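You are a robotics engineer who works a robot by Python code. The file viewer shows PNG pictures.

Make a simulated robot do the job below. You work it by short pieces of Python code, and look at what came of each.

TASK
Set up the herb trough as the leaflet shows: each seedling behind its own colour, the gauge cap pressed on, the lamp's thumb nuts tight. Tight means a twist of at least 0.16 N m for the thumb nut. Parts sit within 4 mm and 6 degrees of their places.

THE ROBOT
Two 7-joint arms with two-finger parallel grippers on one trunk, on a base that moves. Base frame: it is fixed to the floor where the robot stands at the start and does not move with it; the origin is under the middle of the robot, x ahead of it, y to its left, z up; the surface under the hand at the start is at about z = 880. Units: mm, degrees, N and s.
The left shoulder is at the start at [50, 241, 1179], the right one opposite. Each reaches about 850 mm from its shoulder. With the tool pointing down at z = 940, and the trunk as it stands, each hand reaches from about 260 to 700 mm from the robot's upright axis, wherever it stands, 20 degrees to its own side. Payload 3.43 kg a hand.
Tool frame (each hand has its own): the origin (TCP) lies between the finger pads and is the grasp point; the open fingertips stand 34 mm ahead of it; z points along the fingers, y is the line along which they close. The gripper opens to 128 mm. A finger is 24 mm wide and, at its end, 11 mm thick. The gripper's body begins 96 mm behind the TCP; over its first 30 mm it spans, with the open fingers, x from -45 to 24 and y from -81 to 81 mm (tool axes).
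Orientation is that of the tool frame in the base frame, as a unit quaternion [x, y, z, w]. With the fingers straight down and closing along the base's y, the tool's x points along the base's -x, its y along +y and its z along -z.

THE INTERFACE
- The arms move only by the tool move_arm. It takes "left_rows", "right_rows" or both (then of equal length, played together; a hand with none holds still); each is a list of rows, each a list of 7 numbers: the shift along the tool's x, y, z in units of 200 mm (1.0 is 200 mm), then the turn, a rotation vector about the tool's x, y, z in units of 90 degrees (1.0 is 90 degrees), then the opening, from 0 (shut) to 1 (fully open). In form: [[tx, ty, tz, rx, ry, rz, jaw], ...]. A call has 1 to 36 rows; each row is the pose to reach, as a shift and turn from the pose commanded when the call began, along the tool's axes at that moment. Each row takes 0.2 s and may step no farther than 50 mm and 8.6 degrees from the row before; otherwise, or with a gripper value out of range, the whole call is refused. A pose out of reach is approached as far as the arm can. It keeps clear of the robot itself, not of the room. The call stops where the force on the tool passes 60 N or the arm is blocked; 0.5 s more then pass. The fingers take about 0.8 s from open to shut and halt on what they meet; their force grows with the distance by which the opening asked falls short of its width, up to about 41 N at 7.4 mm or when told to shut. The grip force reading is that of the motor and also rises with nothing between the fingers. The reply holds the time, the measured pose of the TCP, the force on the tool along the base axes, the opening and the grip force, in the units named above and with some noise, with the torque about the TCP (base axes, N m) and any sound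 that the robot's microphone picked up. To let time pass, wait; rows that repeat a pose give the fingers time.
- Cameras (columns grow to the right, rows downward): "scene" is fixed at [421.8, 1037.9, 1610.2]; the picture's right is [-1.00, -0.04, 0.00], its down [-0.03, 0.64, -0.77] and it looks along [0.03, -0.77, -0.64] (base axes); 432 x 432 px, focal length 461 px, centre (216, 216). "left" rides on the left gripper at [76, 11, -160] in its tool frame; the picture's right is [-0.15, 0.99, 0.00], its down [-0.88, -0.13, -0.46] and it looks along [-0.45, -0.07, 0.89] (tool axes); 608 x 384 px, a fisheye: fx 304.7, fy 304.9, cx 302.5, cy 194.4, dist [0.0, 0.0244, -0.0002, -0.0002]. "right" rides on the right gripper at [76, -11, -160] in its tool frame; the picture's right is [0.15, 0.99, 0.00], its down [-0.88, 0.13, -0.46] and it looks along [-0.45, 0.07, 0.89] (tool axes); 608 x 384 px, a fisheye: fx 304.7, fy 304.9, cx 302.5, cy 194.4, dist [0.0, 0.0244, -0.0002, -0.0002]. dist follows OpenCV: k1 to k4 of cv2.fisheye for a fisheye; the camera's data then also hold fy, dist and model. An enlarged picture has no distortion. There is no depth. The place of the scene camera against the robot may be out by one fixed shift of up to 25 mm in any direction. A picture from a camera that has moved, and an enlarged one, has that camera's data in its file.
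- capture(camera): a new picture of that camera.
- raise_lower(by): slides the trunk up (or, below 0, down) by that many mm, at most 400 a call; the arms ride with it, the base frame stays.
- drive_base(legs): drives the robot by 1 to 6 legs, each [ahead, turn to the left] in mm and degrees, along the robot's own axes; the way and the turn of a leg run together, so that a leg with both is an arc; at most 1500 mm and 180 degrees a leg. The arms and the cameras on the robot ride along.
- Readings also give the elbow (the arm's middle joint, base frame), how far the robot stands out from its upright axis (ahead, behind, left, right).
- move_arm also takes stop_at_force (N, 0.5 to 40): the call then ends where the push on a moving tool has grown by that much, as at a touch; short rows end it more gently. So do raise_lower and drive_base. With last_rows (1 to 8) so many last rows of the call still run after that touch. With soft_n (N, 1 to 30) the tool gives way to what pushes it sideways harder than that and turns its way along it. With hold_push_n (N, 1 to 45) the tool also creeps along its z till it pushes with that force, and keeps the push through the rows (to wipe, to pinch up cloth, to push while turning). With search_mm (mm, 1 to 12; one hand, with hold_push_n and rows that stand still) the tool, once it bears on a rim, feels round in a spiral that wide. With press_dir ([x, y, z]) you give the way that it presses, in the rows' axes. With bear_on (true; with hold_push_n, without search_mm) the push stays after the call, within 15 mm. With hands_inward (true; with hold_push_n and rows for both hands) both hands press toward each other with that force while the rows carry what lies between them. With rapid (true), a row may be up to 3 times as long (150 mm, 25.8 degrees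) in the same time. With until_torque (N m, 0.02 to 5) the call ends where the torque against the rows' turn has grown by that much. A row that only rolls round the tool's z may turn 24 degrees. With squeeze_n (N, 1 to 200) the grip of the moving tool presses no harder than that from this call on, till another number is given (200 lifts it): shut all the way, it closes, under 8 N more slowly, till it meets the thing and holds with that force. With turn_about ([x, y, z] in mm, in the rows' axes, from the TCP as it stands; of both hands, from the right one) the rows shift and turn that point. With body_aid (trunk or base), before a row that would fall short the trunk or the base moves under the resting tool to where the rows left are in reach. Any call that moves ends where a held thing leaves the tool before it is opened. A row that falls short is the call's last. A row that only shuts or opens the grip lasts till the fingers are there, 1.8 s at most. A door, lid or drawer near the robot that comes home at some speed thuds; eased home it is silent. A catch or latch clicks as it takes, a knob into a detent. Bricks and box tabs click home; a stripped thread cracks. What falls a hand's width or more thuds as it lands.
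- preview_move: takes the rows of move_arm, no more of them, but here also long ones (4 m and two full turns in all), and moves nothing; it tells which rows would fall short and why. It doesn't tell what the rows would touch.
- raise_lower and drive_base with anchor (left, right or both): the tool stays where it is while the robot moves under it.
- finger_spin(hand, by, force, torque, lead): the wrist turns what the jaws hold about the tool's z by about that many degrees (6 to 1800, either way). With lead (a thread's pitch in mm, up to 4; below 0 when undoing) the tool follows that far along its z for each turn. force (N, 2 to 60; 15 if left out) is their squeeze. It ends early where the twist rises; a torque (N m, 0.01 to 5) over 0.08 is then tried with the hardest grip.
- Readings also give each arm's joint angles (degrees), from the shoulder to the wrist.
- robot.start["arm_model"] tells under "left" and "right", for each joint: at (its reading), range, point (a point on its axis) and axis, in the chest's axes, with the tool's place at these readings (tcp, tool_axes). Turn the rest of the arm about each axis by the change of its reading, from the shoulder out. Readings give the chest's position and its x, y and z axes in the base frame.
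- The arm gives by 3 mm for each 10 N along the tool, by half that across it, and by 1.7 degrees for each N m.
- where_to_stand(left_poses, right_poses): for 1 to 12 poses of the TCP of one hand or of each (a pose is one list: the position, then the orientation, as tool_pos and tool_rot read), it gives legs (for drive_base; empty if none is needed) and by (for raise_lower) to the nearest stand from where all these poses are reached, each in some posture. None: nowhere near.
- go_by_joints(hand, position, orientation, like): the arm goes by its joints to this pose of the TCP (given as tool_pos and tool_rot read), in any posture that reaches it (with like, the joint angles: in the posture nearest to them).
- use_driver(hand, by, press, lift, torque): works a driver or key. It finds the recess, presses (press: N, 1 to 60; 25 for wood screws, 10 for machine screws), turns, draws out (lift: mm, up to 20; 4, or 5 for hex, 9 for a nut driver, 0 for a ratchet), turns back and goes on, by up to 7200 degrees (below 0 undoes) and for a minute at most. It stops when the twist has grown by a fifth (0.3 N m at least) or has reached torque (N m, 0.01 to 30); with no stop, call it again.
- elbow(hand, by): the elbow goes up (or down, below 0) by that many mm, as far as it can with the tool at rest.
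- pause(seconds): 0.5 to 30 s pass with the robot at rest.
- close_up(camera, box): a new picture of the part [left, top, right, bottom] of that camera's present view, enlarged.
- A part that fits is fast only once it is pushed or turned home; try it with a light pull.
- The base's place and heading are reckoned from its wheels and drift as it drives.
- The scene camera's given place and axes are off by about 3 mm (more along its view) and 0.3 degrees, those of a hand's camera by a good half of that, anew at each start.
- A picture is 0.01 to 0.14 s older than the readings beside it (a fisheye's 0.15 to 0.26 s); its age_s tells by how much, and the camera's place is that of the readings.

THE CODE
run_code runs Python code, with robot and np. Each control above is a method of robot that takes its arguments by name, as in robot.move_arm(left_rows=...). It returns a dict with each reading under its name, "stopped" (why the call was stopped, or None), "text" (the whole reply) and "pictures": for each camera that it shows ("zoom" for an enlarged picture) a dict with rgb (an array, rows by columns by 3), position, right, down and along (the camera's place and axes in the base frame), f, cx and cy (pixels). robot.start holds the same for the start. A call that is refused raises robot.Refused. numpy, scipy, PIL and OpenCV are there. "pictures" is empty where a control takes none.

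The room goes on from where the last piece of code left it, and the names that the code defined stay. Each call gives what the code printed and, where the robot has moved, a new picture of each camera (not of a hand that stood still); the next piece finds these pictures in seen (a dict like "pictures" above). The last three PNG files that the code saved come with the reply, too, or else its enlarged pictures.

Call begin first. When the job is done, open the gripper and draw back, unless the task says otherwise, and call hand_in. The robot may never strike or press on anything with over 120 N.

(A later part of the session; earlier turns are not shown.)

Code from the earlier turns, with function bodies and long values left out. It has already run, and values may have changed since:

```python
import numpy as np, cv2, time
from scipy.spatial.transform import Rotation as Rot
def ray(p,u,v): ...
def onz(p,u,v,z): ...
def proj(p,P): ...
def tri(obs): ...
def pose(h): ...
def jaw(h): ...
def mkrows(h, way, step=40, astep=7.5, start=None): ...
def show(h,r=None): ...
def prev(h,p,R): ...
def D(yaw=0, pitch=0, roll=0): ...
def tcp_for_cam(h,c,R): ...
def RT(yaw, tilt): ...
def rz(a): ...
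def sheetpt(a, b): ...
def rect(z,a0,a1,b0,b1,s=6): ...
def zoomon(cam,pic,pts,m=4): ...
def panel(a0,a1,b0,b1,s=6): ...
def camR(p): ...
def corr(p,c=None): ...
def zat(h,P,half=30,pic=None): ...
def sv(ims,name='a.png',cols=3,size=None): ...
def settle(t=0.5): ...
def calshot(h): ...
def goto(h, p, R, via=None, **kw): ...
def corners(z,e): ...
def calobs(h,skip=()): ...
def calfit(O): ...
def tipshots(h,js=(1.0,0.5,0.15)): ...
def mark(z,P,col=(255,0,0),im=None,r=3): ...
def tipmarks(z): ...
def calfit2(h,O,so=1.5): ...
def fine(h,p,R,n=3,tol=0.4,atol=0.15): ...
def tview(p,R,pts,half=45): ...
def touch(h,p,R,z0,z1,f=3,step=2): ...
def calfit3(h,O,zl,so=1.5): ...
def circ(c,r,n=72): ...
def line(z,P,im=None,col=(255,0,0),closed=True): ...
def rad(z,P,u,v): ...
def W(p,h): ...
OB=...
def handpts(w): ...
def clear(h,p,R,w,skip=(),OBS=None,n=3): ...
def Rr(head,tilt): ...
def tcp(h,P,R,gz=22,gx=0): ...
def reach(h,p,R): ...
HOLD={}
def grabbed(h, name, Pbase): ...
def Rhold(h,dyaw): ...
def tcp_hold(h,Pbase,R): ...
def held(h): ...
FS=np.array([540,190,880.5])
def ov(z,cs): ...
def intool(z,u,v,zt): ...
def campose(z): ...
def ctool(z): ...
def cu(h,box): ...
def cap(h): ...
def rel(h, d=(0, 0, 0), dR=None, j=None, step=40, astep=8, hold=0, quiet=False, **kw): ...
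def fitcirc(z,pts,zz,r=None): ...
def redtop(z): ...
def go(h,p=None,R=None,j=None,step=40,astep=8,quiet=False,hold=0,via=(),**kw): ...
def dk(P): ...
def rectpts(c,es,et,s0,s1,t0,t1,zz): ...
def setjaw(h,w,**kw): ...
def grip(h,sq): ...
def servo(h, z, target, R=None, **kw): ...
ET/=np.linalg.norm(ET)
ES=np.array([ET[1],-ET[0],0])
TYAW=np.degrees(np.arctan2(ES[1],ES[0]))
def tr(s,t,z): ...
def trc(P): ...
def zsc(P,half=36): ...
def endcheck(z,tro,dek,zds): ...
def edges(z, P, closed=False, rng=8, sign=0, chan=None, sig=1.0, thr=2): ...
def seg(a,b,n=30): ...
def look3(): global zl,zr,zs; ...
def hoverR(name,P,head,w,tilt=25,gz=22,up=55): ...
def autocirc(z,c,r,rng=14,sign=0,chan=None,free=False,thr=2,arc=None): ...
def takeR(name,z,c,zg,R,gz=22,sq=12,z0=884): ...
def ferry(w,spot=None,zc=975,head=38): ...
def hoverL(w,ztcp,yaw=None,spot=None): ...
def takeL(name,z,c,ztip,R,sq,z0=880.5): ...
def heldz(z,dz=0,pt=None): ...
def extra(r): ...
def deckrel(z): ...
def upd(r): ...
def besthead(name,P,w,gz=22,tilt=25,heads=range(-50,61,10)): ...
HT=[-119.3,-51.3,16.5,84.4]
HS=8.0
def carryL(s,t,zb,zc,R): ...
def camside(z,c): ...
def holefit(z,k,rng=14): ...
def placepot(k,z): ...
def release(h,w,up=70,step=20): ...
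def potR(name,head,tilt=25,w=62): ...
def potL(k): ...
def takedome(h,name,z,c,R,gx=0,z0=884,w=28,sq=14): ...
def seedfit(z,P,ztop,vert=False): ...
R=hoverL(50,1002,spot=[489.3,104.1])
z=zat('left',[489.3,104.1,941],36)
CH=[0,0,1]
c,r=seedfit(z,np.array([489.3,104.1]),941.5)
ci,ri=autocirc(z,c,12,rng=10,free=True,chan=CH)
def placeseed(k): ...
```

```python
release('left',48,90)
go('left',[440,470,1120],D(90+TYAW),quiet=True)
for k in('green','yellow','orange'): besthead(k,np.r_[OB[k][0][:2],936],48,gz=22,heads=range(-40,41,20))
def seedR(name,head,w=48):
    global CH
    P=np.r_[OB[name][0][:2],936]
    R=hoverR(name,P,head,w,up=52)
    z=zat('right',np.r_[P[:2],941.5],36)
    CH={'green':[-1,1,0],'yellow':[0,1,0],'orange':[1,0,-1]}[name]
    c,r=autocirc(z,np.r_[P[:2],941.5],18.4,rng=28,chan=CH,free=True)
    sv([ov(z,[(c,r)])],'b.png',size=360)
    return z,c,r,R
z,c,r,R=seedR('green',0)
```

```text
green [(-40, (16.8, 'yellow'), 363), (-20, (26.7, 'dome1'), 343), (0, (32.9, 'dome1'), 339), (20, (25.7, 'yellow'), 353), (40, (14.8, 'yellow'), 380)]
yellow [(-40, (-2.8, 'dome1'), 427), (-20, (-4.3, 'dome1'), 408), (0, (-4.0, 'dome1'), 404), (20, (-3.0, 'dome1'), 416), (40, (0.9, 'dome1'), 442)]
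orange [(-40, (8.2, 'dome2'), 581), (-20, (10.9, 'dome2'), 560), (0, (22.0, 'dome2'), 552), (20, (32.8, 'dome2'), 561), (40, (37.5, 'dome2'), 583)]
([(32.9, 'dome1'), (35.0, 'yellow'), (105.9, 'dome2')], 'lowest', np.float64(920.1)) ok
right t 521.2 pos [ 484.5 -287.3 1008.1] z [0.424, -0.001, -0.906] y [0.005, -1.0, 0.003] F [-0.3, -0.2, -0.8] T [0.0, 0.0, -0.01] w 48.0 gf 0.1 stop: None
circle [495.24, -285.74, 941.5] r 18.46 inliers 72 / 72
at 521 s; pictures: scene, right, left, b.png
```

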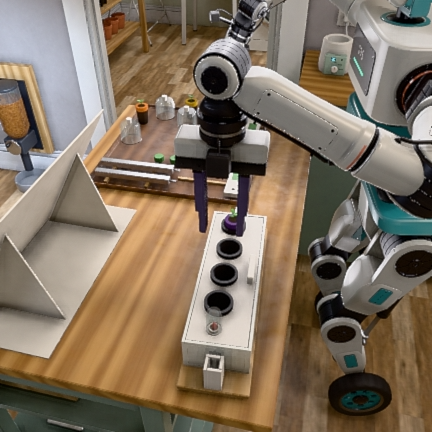

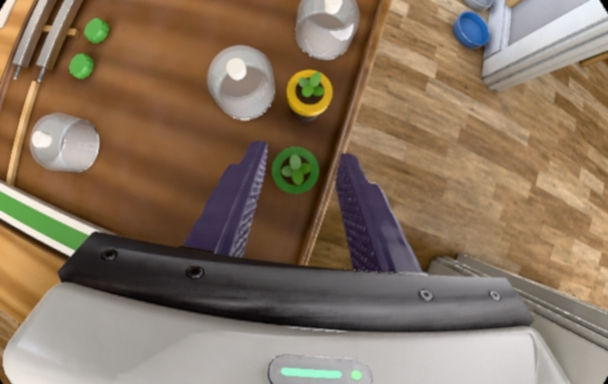

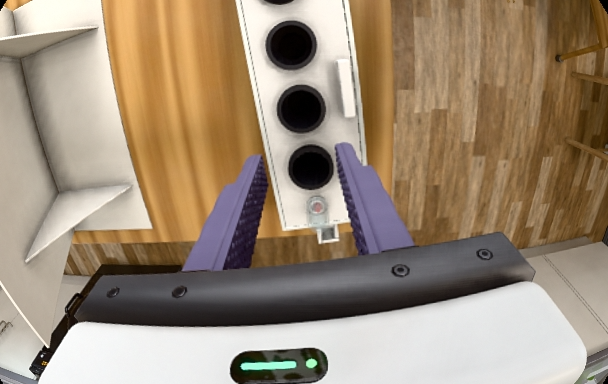

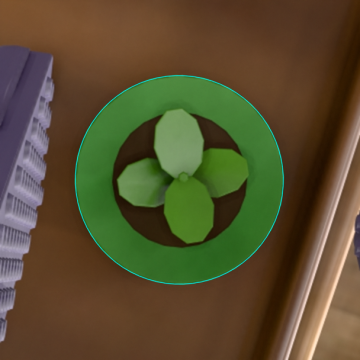

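```python
def seedL(name,k):
    R=hoverL(50,998)
    z=zat('left',[540,190,938],36); u=camside(z,FS)
    c,r=autocirc(z,[540,190,938],18.4,rng=28,free=True,chan=CH,arc=lambda d:d@u<4)
    ci,ri=autocirc(z,c,12,rng=8,free=True,chan=CH)
    sv([ov(z,[(c,r),(ci,ri,(255,0,0))])],'b.png',size=360)
    assert abs(r-18.4)<.6 and np.linalg.norm(ci-c)<.9
    takeL(name,z,c,929.8,R,10)
    placeseed(k)
takeR('green',z,c,936,R,sq=10)
ferry(52,head=40,zc=980)
seedL('green',1)
```

```text
right t 525.2 pos [ 486.1 -285.4  954.5] z [0.424, -0.002, -0.906] y [-0.002, -1.0, 0.002] F [-0.4, -0.4, -1.0] T [0.03, 0.01, -0.02] w 35.3 gf 8.2 stop: None
right t 529.9 pos [ 533.4  182.1 1050.9] z [0.322, 0.27, -0.907] y [0.64, -0.768, -0.002] F [0.1, 0.3, -1.3] T [0.0, 0.05, 0.02] w 35.3 gf 8.2 stop: None
set down [539.9 189.4 878. ] stopped in row 10 (right hand)
jaw right 52.3
left t 542.3 pos [539.9 187.9 997.9] z [0.0, 0.003, -1.0] y [-0.992, 0.124, 0.0] F [0.1, -0.5, 0.4] T [-0.03, -0.02, 0.02] w 50.1 gf 0.1 stop: None
circle [540.57, 189.8, 938.0] r 18.41 inliers 39 / 41
circle [540.58, 189.84, 938.0] r 11.91 inliers 55 / 56
left t 546.2 pos [540.  189.6 965.1] z [0.001, -0.004, -1.0] y [-0.993, 0.116, -0.002] F [-0.6, -0.3, 0.8] T [0.02, 0.0, 0.0] w 35.2 gf 11.2 stop: None
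left t 550.9 pos [ 429.8  385.1 1106.2] z [0.001, -0.004, -1.0] y [-0.993, 0.116, -0.002] F [-0.1, -0.2, -0.1] T [0.01, 0.01, 0.0] w 35.2 gf 10.5 stop: None
circle [430.59, 384.49, 1079.97] r 12 inliers 44 / 53
circle [429.34, 386.2, 972.0] r 20.6 inliers 33 / 33
top [  10.   -53.2 1080. ] pot [  8.5 -51.7 972. ] shift [-1.3  1.8  0. ]
bottom [  6.5 -50.  926.7] [0.31, -0.2, 0.39] tips z 976.0
at 558 s; pictures: scene, right, left, b.png, a.png
```

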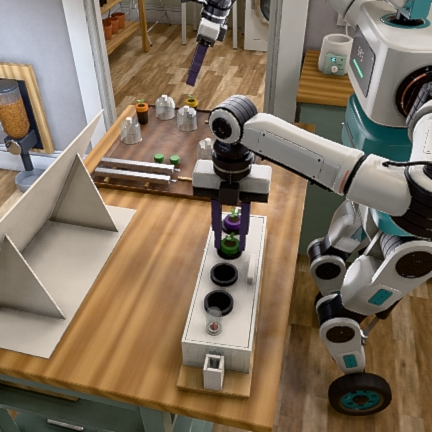

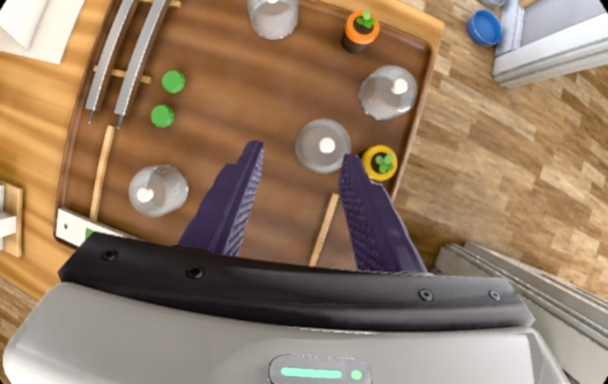

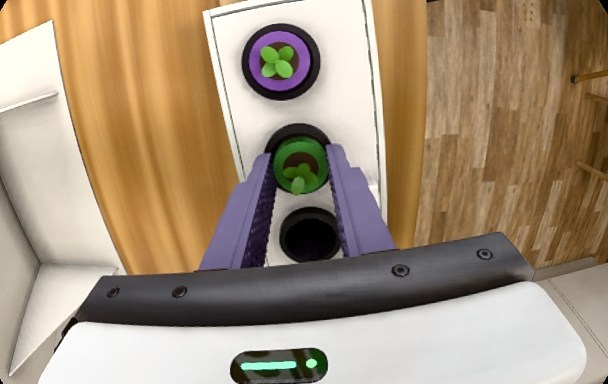

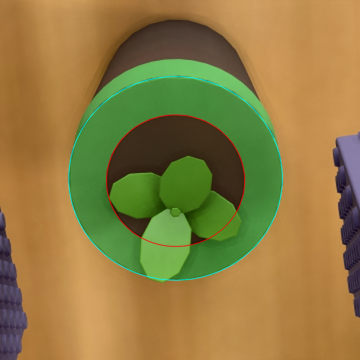

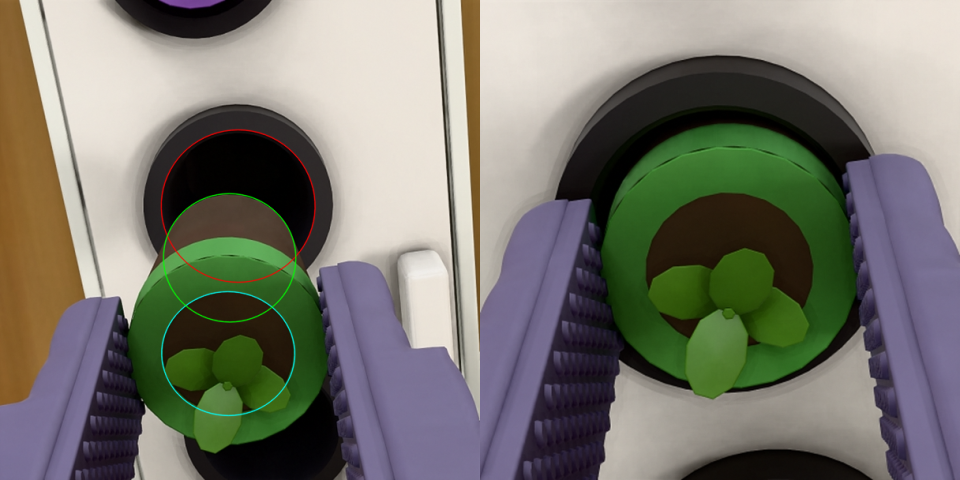

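```python
release('left',48,90)
go('left',[440,470,1120],D(90+TYAW),quiet=True)
def domeR(name,xy,head,tilt,gx,spot,shead):
    R=Rr(head,25); go('right',tcp('right',[xy[0],xy[1],1010],R,22),R,j=30/128,squeeze_n=200,quiet=True); settle()
    z=zat('right',[xy[0],xy[1],945],36)
    c,r=autocirc(z,[xy[0],xy[1],952.3],7.7,rng=45,free=True,chan=[0,0,1],thr=5)
    sv([ov(z,[(c,r)])],'c.png',size=300)
    assert abs(r-7.7)<.4
    takedome('right',name,z,c,Rr(head,tilt),gx=gx)
    ferry(30,spot=np.array(spot),zc=968,head=shead)
    OB[name+'P']=[(spot[0],spot[1],29.7,932),(spot[0],spot[1],24,941),(spot[0],spot[1],8,953)]
domeR('dome1',[571,-226],0,10,-1.5,[482,-118,884.],10)
z,c,r,R=seedR('yellow',0)
```

```text
circle [569.36, -225.83, 952.3] r 7.71 inliers 72 / 72
jaw right 27.8
felt stopped in row 7 (ri [2.6 0.1 1.6]
right t 570.3 pos [ 568.2 -225.6  977.9] z [0.173, 0.003, -0.985] y [0.006, -1.0, -0.001] F [-1.5, -0.1, -0.1] T [-0.02, 0.03, 0.0] w 14.6 gf 11.5 stop: None
right t 572.8 pos [ 478.7 -119.  1060.4] z [0.176, 0.019, -0.984] y [0.171, -0.985, 0.011] F [-0.6, 0.8, -0.2] T [-0.01, -0.01, -0.01] w 14.6 gf 11.8 stop: None
set down [ 481.3 -118.1  883.6] stopped in row 6 (right hand):
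jaw right 29.4
([(42.2, 'dome2'), (106.0, 'dome1P'), (117.0, 'orange')], 'lowest', np.float64(920.1)) ok
right t 581.3 pos [ 551.  -287.7 1007.7] z [0.422, -0.002, -0.907] y [-0.0, -1.0, 0.002] F [0.3, -0.4, -0.2] T [-0.01, -0.01, 0.0] w 48.5 gf 0.1 stop: None
circle [561.85, -287.11, 941.5] r 18.34 inliers 72 / 72
at 581 s; pictures: scene, right, left, c.png, b.png
```

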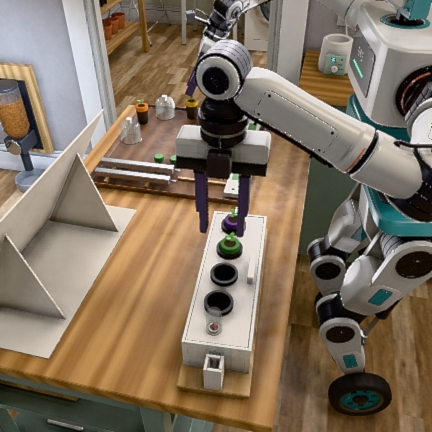

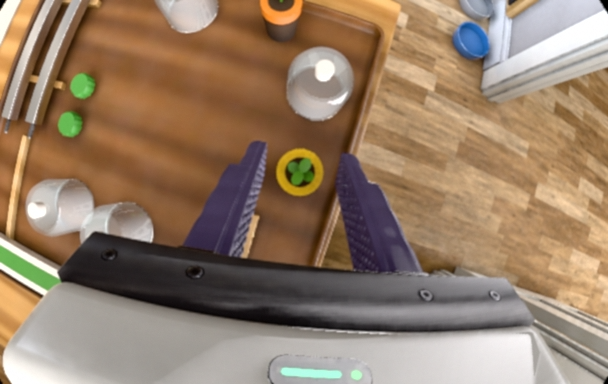

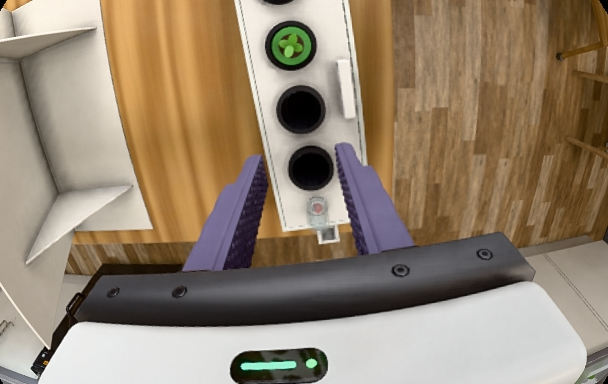

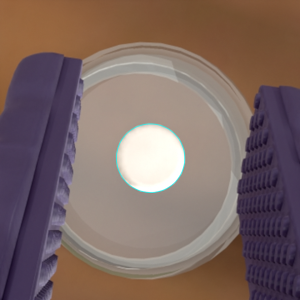

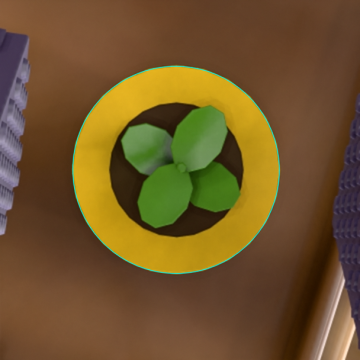

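```python
takeR('yellow',z,c,936,R,sq=10)
ferry(52,head=40,zc=980)
CH=[0,1,-2]
seedL('yellow',2)
```

```text
right t 585.3 pos [ 552.9 -288.7  957.1] z [0.422, -0.002, -0.907] y [-0.0, -1.0, 0.002] F [0.2, -0.2, 0.1] T [-0.02, 0.0, -0.04] w 35.3 gf 8.4 stop: None
right t 590.1 pos [ 535.3  184.6 1050.8] z [0.324, 0.269, -0.907] y [0.641, -0.768, 0.001] F [-0.7, 0.2, -0.1] T [-0.01, -0.02, 0.04] w 35.3 gf 7.8 stop: None
set down [541.6 188.4 880.4] stopped in row 7 (right hand):
jaw right 52.2
left t 602.0 pos [540.2 191.3 998.4] z [0.008, -0.009, -1.0] y [-0.992, 0.126, -0.009] F [0.1, -0.3, 0.2] T [-0.01, -0.01, 0.0] w 50.4 gf 0.0 stop: None
circle [539.77, 189.29, 938.0] r 18.42 inliers 41 / 41
circle [539.82, 189.38, 938.0] r 11.92 inliers 57 / 57
left t 606.0 pos [539.2 191.  962. ] z [-0.003, 0.003, -1.0] y [-0.993, 0.116, 0.003] F [0.2, 1.4, 1.4] T [-0.02, 0.01, 0.0] w 35.5 gf 9.8 stop: None
left t 611.2 pos [ 435.6  452.2 1105. ] z [-0.003, 0.003, -1.0] y [-0.993, 0.119, 0.003] F [-0.2, 0.5, 0.0] T [-0.01, -0.04, 0.01] w 35.5 gf 10.0 stop: None
circle [435.81, 451.01, 1078.92] r 12 inliers 54 / 56
circle [437.07, 452.82, 972.0] r 20.6 inliers 33 / 33
top [   7.3   13.5 1078.9] pot [  8.3  15.4 972. ] shift [1.4 1.7 0. ]
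bottom [  8.8  16.7 923.2] [-0.25, 0.07, 0.18] tips z 972.5
at 618 s; pictures: scene, right, left, b.png, a.png
```

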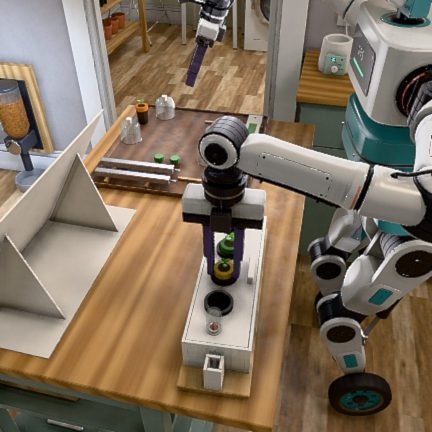

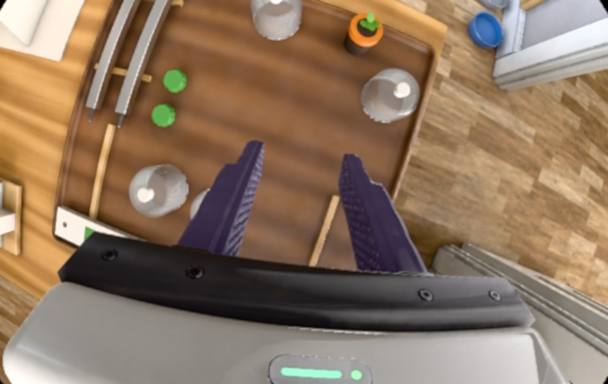

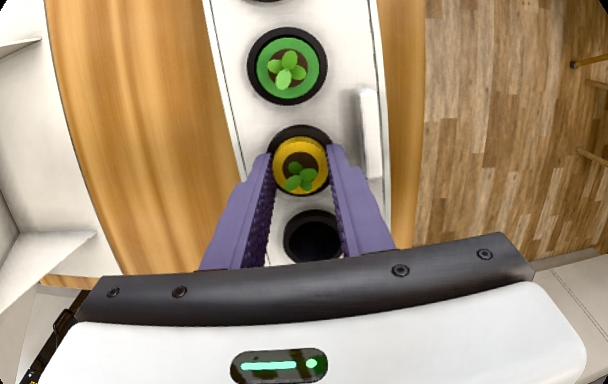

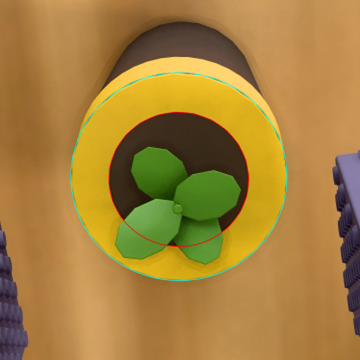

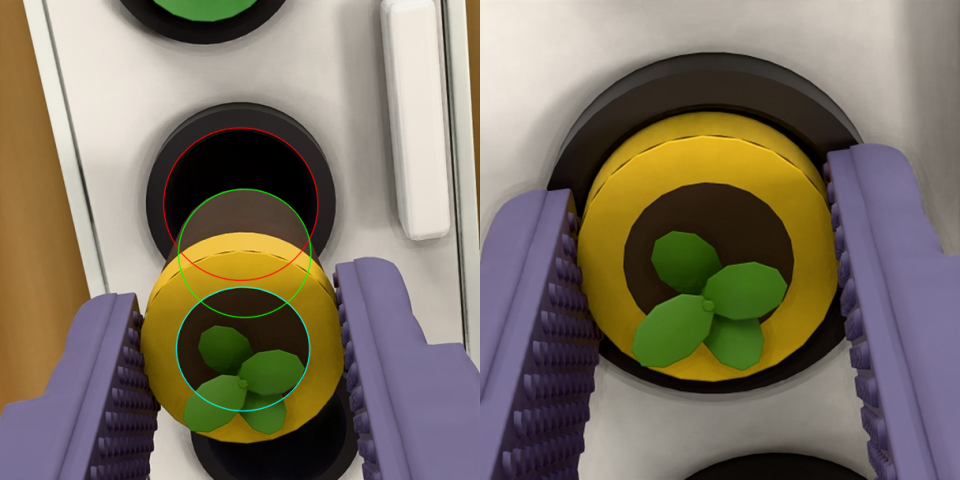

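```python
rel('left',[0,0,0.6],quiet=True)
release('left',48,90)
go('left',[440,470,1120],D(90+TYAW),quiet=True)
z,c,r,R=seedR('orange',15)
assert abs(r-18.4)<.5
takeR('orange',z,c,936,R,sq=10)
ferry(52,head=40,zc=980)
CH=[1,0,-2]
seedL('orange',3)
```

```text
([(30.8, 'dome2'), (35.6, 'dome4'), (145.4, 'dome1P')], 'lowest', np.float64(920.1)) ok
right t 624.8 pos [ 703.5 -250.4 1008.3] z [0.404, 0.106, -0.909] y [0.267, -0.964, 0.006] F [0.6, 0.2, -0.2] T [0.03, 0.0, -0.01] w 48.3 gf 0.0 stop: None
circle [710.1, -249.4, 941.5] r 18.44 inliers 72 / 72
right t 628.8 pos [ 701.2 -254.5  956.1] z [0.413, 0.111, -0.904] y [0.258, -0.966, -0.001] F [0.0, 0.9, 0.1] T [-0.01, 0.05, -0.03] w 35.5 gf 8.1 stop: None
right t 633.5 pos [ 530.8  187.9 1050.2] z [0.318, 0.273, -0.908] y [0.646, -0.763, -0.002] F [0.0, -0.5, -0.6] T [-0.01, 0.01, 0.03] w 35.5 gf 8.3 stop: None
set down [539.  189.7 879. ] stopped in row 9 (right hand):
jaw right 52.2
left t 646.1 pos [540.7 189.1 996.4] z [0.003, -0.003, -1.0] y [-0.993, 0.116, -0.003] F [0.7, -0.2, 0.3] T [0.0, -0.04, 0.01] w 50.3 gf 0.1 stop: None
circle [539.24, 191.17, 938.0] r 18.28 inliers 39 / 41
circle [539.27, 191.21, 938.0] r 11.85 inliers 56 / 59
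left t 650.0 pos [538.  189.9 965. ] z [-0.005, 0.003, -1.0] y [-0.992, 0.123, 0.006] F [0.5, 0.9, -0.3] T [0.01, 0.01, 0.0] w 35.5 gf 10.4 stop: None
left t 655.3 pos [ 443.2  520.9 1104. ] z [-0.006, 0.0, -1.0] y [-0.992, 0.123, 0.006] F [0.0, 0.2, 0.1] T [-0.01, -0.02, -0.02] w 35.5 gf 10.0 stop: None
circle [443.2, 522.57, 1079.33] r 12 inliers 56 / 57
circle [444.33, 521.44, 972.0] r 20.6 inliers 16 / 17
top [   6.1   85.4 1079.3] pot [  7.4  84.4 972. ] shift [ 1.2 -1.2  0. ]
bottom [  8.7  83.4 926. ] [-0.27, 0.21, 0.01] tips z 975.3
at 662 s; pictures: scene, left, b.png, a.png
```

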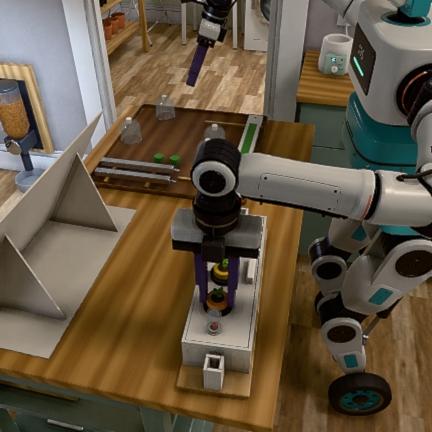

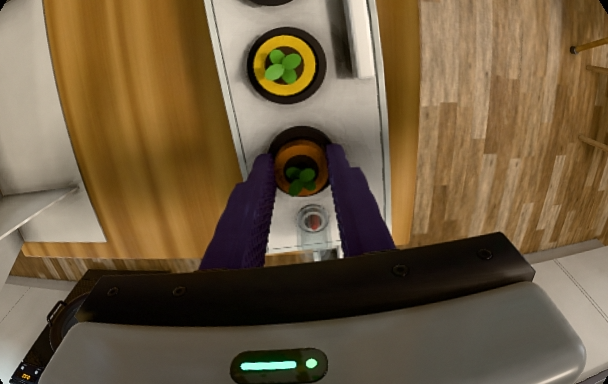

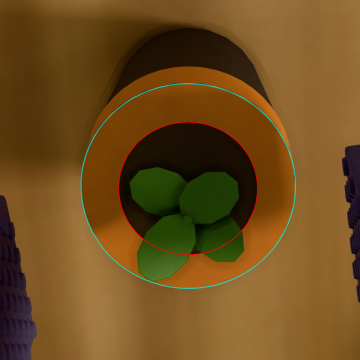

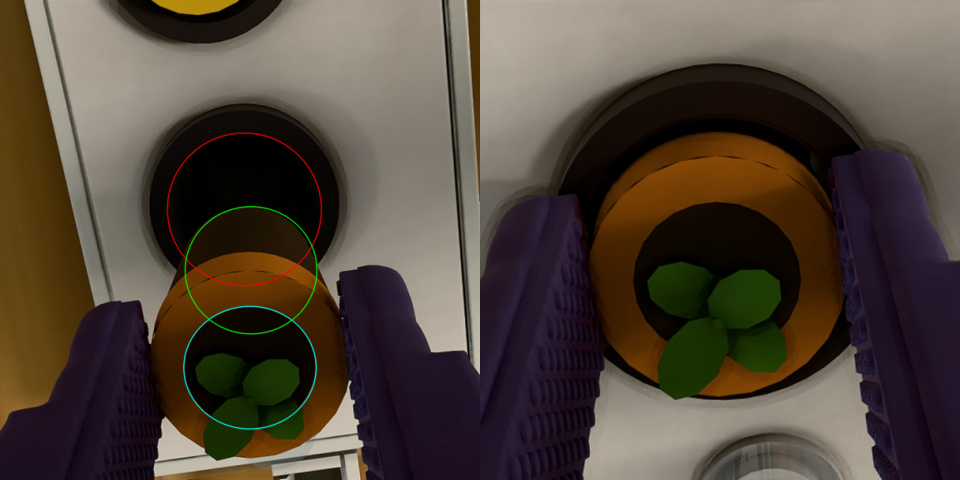

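```python
release('left',48,80)
go('left',tr(70,-10,1075),D(180+TYAW),j=1.0); settle(1.0)
z=zat('left',tr(20,-15,965),135)
zs=robot.close_up(camera='scene',box=[170,190,290,350])['pictures']['zoom']
sv([z,cv2.resize(zs['rgb'],(608,608))])
```

```text
left t 667.4 pos [ 496.1  420.4 1076.1] z [0.004, -0.0, -1.0] y [-0.108, -0.994, -0.0] F [-0.4, -0.3, -0.1] T [0.02, -0.01, 0.04] w 128.1 gf 0.1 stop: None
at 668 s; pictures: scene, left, a.png
```

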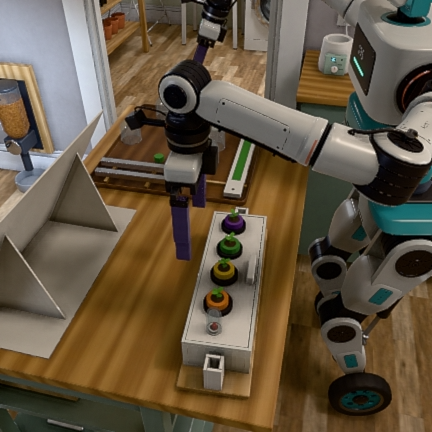

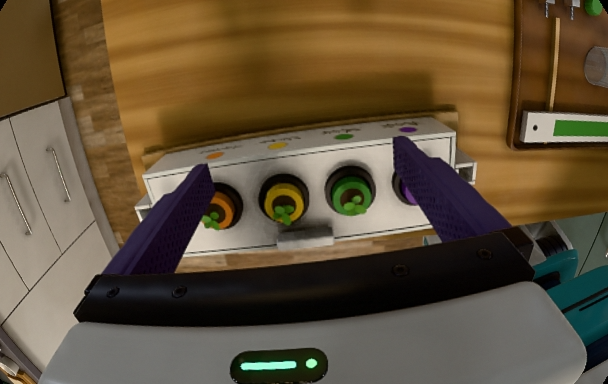

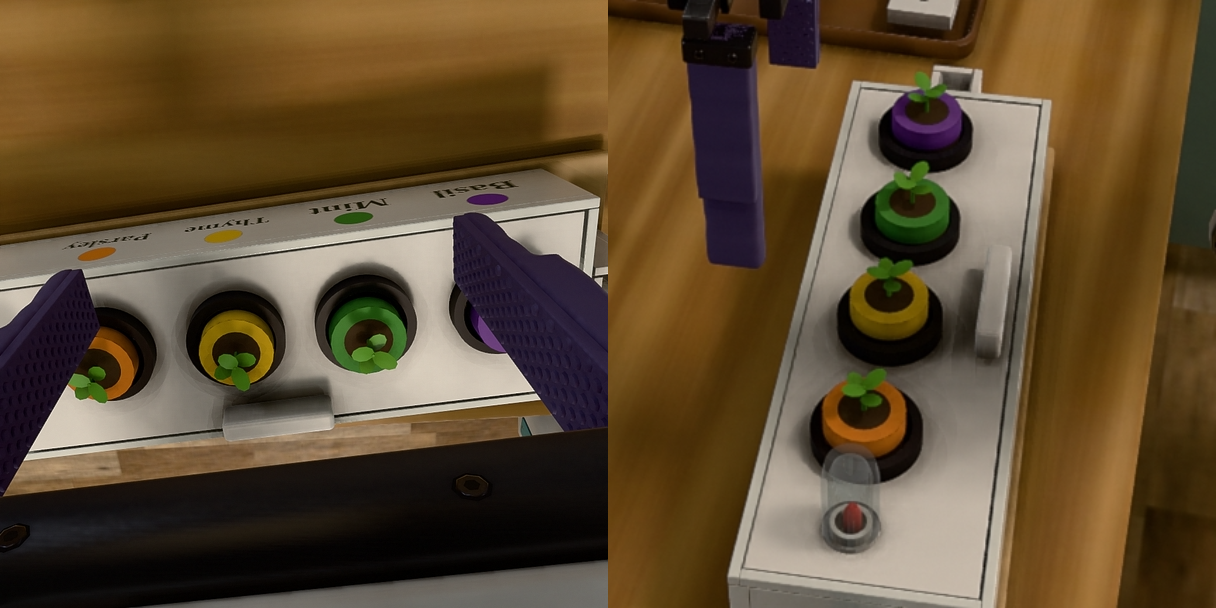

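```python
CHS=[[0,0,1],[-1,1,0],[0,1,-2],[1,0,-2]]
R=D(90+TYAW); ims=[]; POT=[]
for k in (3,2,1,0):
    go('left',tr(HS+10,HT[k]+76,1080),R,quiet=True); settle()
    z=zat('left',tr(HS,HT[k],975),40)
    pc,pr=autocirc(z,tr(HS,HT[k],972),25.5,rng=20,free=True)
    sc,sr=autocirc(z,tr(HS,HT[k],983),18.4,rng=22,free=True,chan=CHS[k])
    print(k,'pot',trc(pc),'seed - pot',trc(sc)-trc(pc),'ratio',round(sr/pr,4)); ims.append(ov(z,[(pc,pr),(sc,sr,(255,0,0))]))
sv(ims,cols=4,size=300)
```

```text
circle [445.56, 521.89, 972.0] r 25.42 inliers 72 / 72
circle [446.62, 522.2, 983.0] r 18.41 inliers 72 / 72
3 pot [  8.6  85.  972. ] seed - pot [ 1.   0.4 11. ] ratio 0.724
circle [437.84, 453.65, 972.0] r 25.48 inliers 70 / 72
circle [438.3, 452.67, 983.0] r 18.44 inliers 72 / 72
2 pot [  9.   16.3 972. ] seed - pot [ 0.6 -0.9 11. ] ratio 0.7237
circle [429.11, 388.13, 972.0] r 26.11 inliers 49 / 72
circle [427.34, 388.95, 983.0] r 18.38 inliers 72 / 72
1 pot [  8.1 -49.8 972. ] seed - pot [-1.9  0.6 11. ] ratio 0.7039
circle [420.16, 318.99, 972.0] r 25.36 inliers 71 / 72
circle [419.89, 317.98, 983.0] r 18.35 inliers 72 / 72
0 pot [   7.4 -119.5  972. ] seed - pot [-0.2 -1.  11. ] ratio 0.7237
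at 676 s; pictures: scene, left, a.png
```

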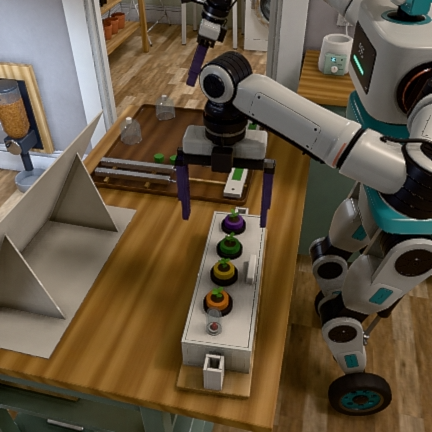

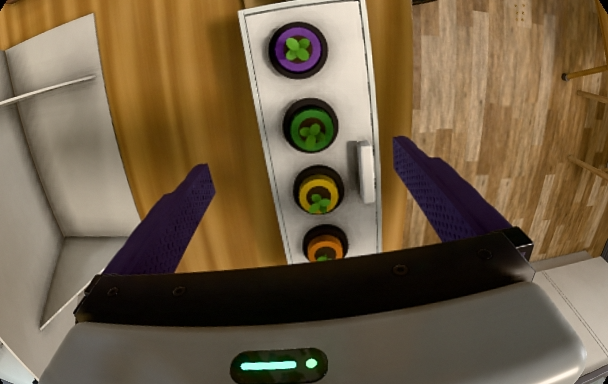

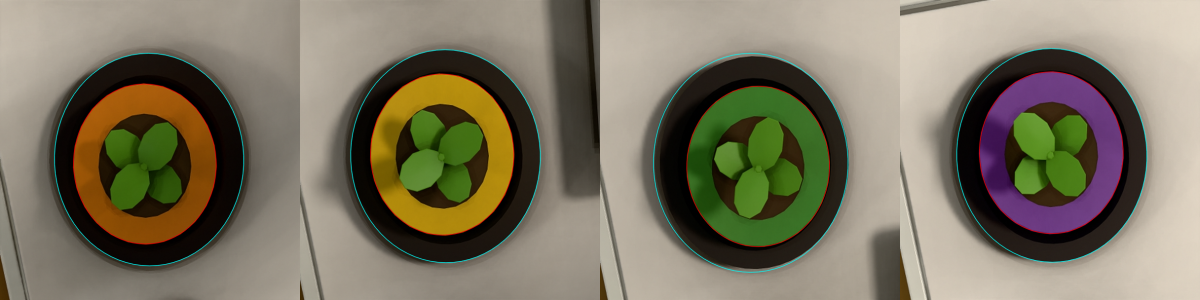

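```python
def domeL(name,xy,z0=884):
    R=hoverL(28,z0+120,spot=xy)
    z=zat('left',[xy[0],xy[1],z0+55],45); u=camside(z,np.r_[xy[:2],0])
    c,r=autocirc(z,[xy[0],xy[1],z0+68.3],7.7,rng=25,free=True,chan=[0,0,1],thr=4,arc=lambda d:d@u<1.5)
    cb,rb=autocirc(z,[c[0],c[1],z0],29.7,rng=10,arc=lambda d:d@u>8)
    sv([ov(z,[(c,r),(cb,rb,(255,0,0))])],'c.png',size=400)
    assert abs(r-7.7)<.5
    takedome('left',name,z,c,R,z0=z0)
    HOLD['left']['pt'][:2]=0
def hoverdome(k):
    carryL(HS,HT[k],1010,1045,HOLD['left']['R'])
    z=zat('left',tr(HS,HT[k],1000),62)
    b=heldz(z); u=camside(z,b)
    cb,rb=autocirc(z,b,29.7,rng=10,arc=lambda d:d@u>5)
    pc=autocirc(z,tr(HS,HT[k],962),25.5,rng=12,arc=lambda d:d@u>12)[0]
    d=pc-cb;d[2]=0;print('pred',trc(b),'base',trc(cb),'pot',trc(pc),'shift',d)
    sv([z,ov(z,[(cb,rb),(pc,25.5,(255,0,0))])],size=560)
    return z,cb,d
domeL('domeP',[495.5,-40])
z,cb,d=hoverdome(3)
```

```text
left t 679.8 pos [ 496.4  -40.9 1003.9] z [-0.002, -0.025, -1.0] y [-0.993, 0.119, -0.002] F [-0.2, 3.6, 1.1] T [-0.79, 0.03, -0.08] w 28.3 gf 0.1 stop: None
circle [496.0, -39.33, 952.3] r 7.66 inliers 36 / 36
circle [495.88, -39.16, 884.0] r 29.7 inliers 21 / 21
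jaw left 28.3
felt stopped in row 7 (le [ 0.2 -0.9  1.2]
left t 686.5 pos [494.8 -40.8 976.5] z [0.005, 0.028, -1.0] y [-0.993, 0.119, -0.001] F [-0.7, -0.2, 0.4] T [-0.03, -0.02, -0.01] w 14.4 gf 11.3 stop: None
left t 693.9 pos [ 445.9  519.6 1098.4] z [0.001, 0.001, -1.0] y [-0.992, 0.123, -0.001] F [-0.3, -0.2, 0.5] T [-0.01, 0.01, -0.02] w 14.4 gf 11.0 stop: None
circle [444.34, 519.3, 1008.79] r 29.7 inliers 29 / 32
circle [444.65, 523.14, 962.0] r 25.5 inliers 14 / 25
pred [   7.5   84.2 1008.8] base [   7.7   82.3 1008.8] pot [  7.5  86.1 962. ] shift [0.3 3.8 0. ]
at 694 s; pictures: scene, left, c.png, a.png
```

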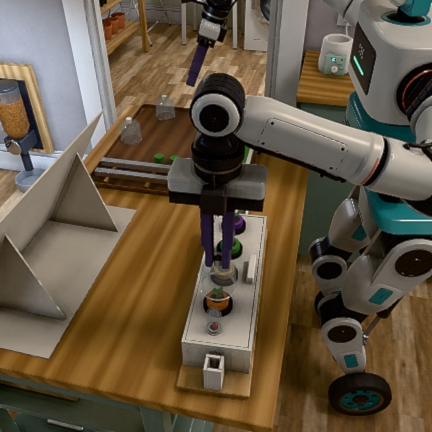

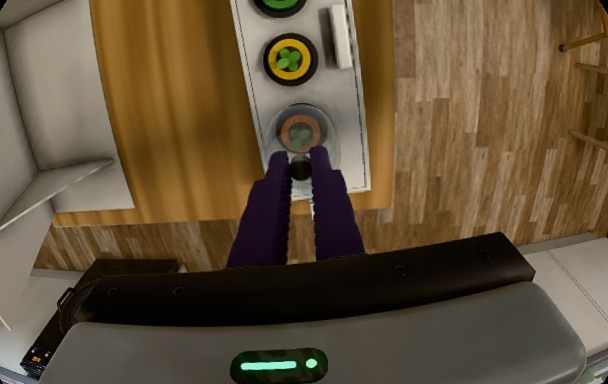

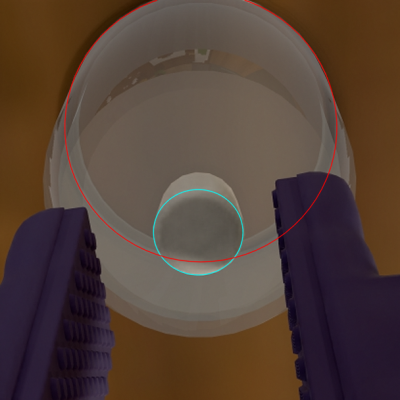

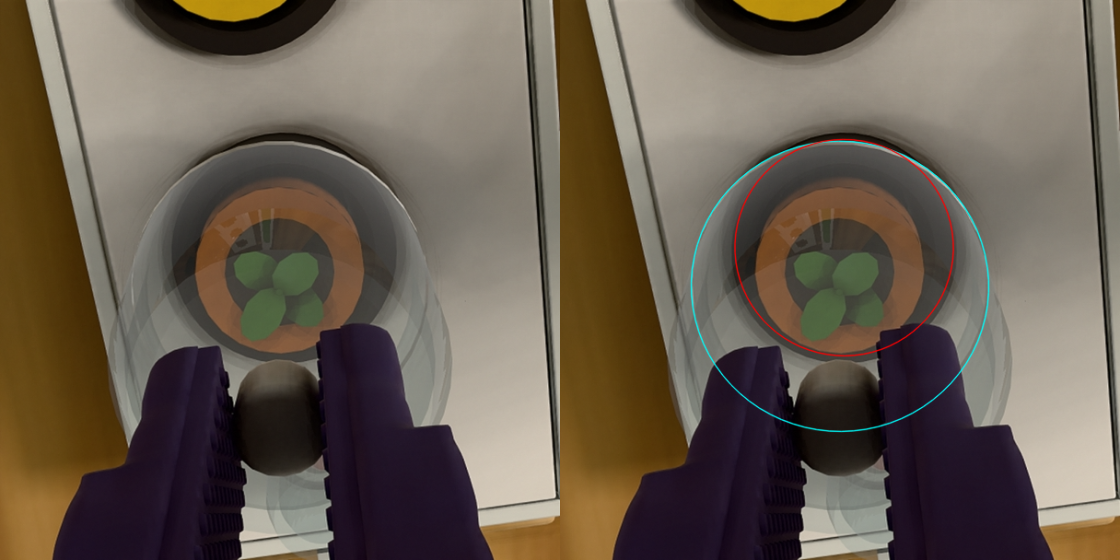

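```python
RPARK=([500,-430,1090],Rr(-15,20))
go('right',*RPARK)
rel('left',dR=Rot.from_euler('x',1.5,degrees=True),hold=1); settle()
SOFF={3:(1.0,0.4),2:(0.6,-0.9),1:(-1.3,0.1),0:(-0.2,-1.0)}
def measdome(k):
    z=zat('left',tr(HS,HT[k],1000),62)
    b=heldz(z); u=camside(z,b)
    cb,rb=autocirc(z,b,29.7,rng=14,arc=lambda d:d@u>5)
    sc,sr=autocirc(z,tr(HS+SOFF[k][0],HT[k]+SOFF[k][1],983),12,rng=14,chan=CHS[k],thr=1)
    pc=sc-ES*SOFF[k][0]-ET*SOFF[k][1]; pc[2]=972
    d=pc-cb;d[2]=0;print('pred',trc(b),'base',trc(cb),'pot',trc(pc),'shift',d)
    im=ov(z,[(cb,rb),(pc,25.5,(255,0,0)),(pc-[0,0,10],25.5,(255,0,0)),(sc,12,(255,255,0))]); sv([im],size=560)
    return z,cb,d
z,cb,d=measdome(3)
```

```text
right t 695.5 pos [ 497.2 -428.3 1092.8] z [0.335, -0.094, -0.938] y [-0.26, -0.965, 0.004] F [0.3, 0.6, 0.5] T [-0.01, 0.03, 0.02] w 52.2 gf 0.1 stop: None
left t 696.0 pos [ 444.5  522.1 1099. ] z [-0.001, 0.023, -1.0] y [-0.993, 0.121, 0.004] F [0.3, 0.2, 0.1] T [-0.03, 0.01, -0.01] w 14.4 gf 10.3 stop: None
circle [444.87, 522.82, 1008.61] r 29.7 inliers 27 / 32
circle [446.18, 522.61, 983.0] r 12 inliers 52 / 62
pred [   7.7   87.8 1008.6] base [   7.8   85.8 1008.6] pot [  8.1  85.4 972. ] shift [ 0.3 -0.5  0. ]
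at 696 s; pictures: scene, right, a.png
```

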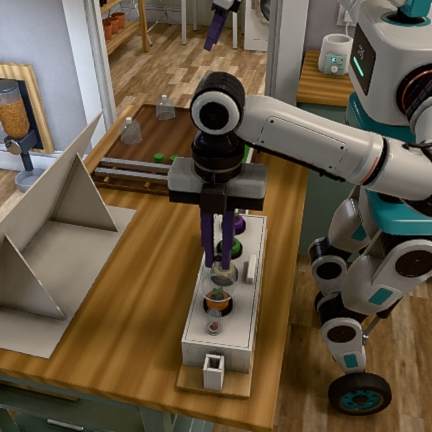

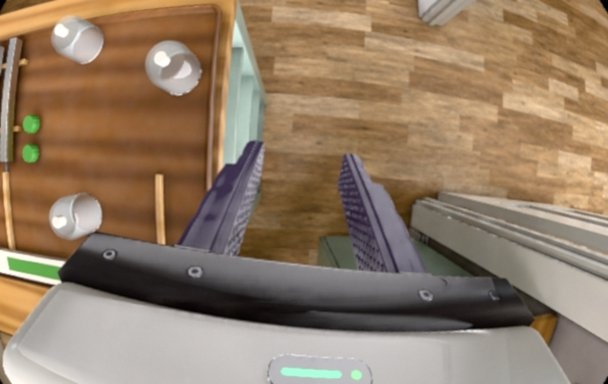

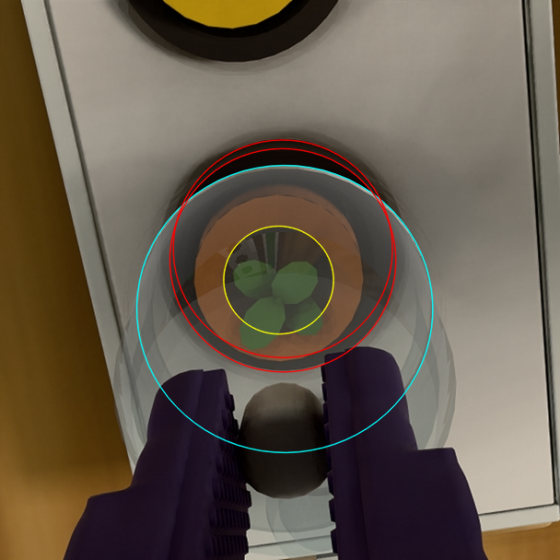

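```python
def lowerdome(k,z,cb,d):
    assert np.linalg.norm(d)<4.5
    rel('left',d,hold=1,quiet=True)
    r=rel('left',[0,0,978-cb[2]],step=6,stop_at_force=2,quiet=True)
    if not r['stopped']: r=rel('left',[0,0,-21],step=1.5,stop_at_force=2,quiet=True)
    r=settle(); zb=held('left')[2]; print('dome base',trc(held('left')),r['left_mean force'])
    z2=zat('left',tr(HS,HT[k],985),56); sv([z2],'b.png',size=480)
    return zb
zb=lowerdome(3,z,cb,d)
```

```text
dome base [  6.7  84.6 971.9] [-0.16, -0.26, -0.08]
at 701 s; pictures: scene, left, b.png
```

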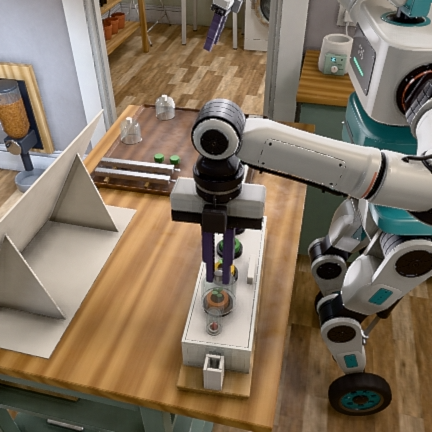

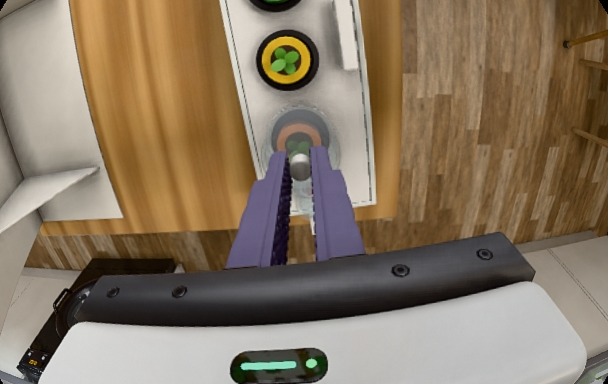

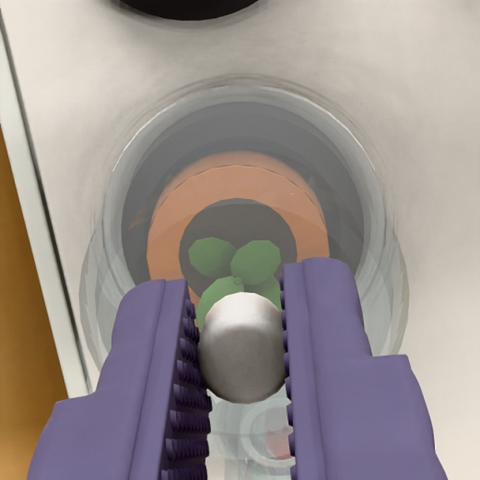

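```python
z=zat('left',tr(HS,HT[3]-5,975),42)
b=heldz(z); u=camside(z,b)
cb,rb=autocirc(z,b,29.7,rng=16,arc=lambda d:d@u>-3)
sc,sr=autocirc(z,tr(HS+1,HT[3]+.4,983),12,rng=14,chan=CHS[3],thr=1,arc=lambda d:d@u>-3)
pc=sc-ES*1-ET*.4;pc[2]=972
print(trc(cb),trc(pc))
zs=robot.close_up(camera='scene',box=[192,275,244,327])['pictures']['zoom']
sv([z,ov(z,[(cb,29.7),(cb,27.5),(pc,25.5,(255,0,0))])]); sv([cv2.resize(zs['rgb'],(700,700),interpolation=cv2.INTER_CUBIC)],'b.png')
```

```text
circle [444.62, 521.52, 972.34] r 29.7 inliers 28 / 39
circle [446.35, 523.0, 983.0] r 12 inliers 41 / 41
[  7.7  84.5 972.3] [  8.2  85.8 972. ]
at 701 s; pictures: a.png, b.png
```

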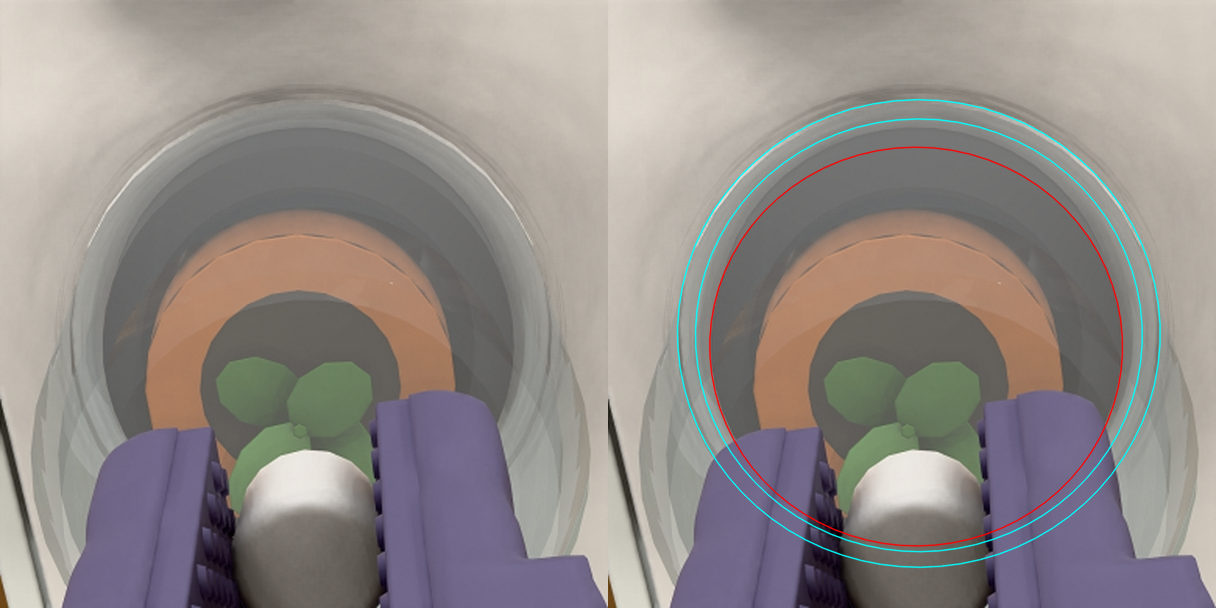

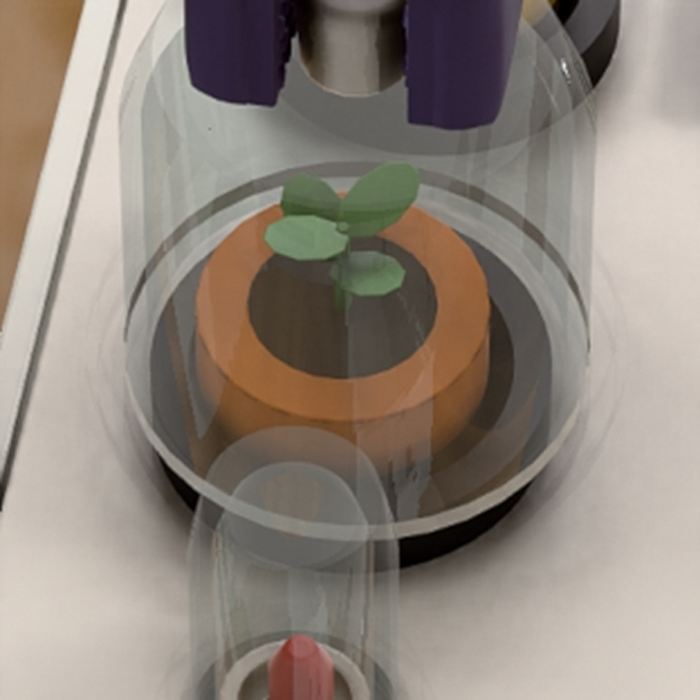

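```python
rel('left',[0,0,2],quiet=True)
rel('left',ES*0.6+ET*1.4,hold=1,quiet=True)
r=rel('left',[0,0,-17],step=1.2,stop_at_force=2,quiet=True); r=settle(); print(trc(held('left')),r['left_mean force'])
z=zat('left',tr(HS,HT[3]-5,970),42)
zs=robot.close_up(camera='scene',box=[192,275,244,327])['pictures']['zoom']
sv([z,cv2.resize(zs['rgb'],(608,608),interpolation=cv2.INTER_CUBIC)],size=480)
```

```text
[  8.1  87.5 963. ] [-0.13, 0.26, -0.2]
at 705 s; pictures: scene, left, a.png
```

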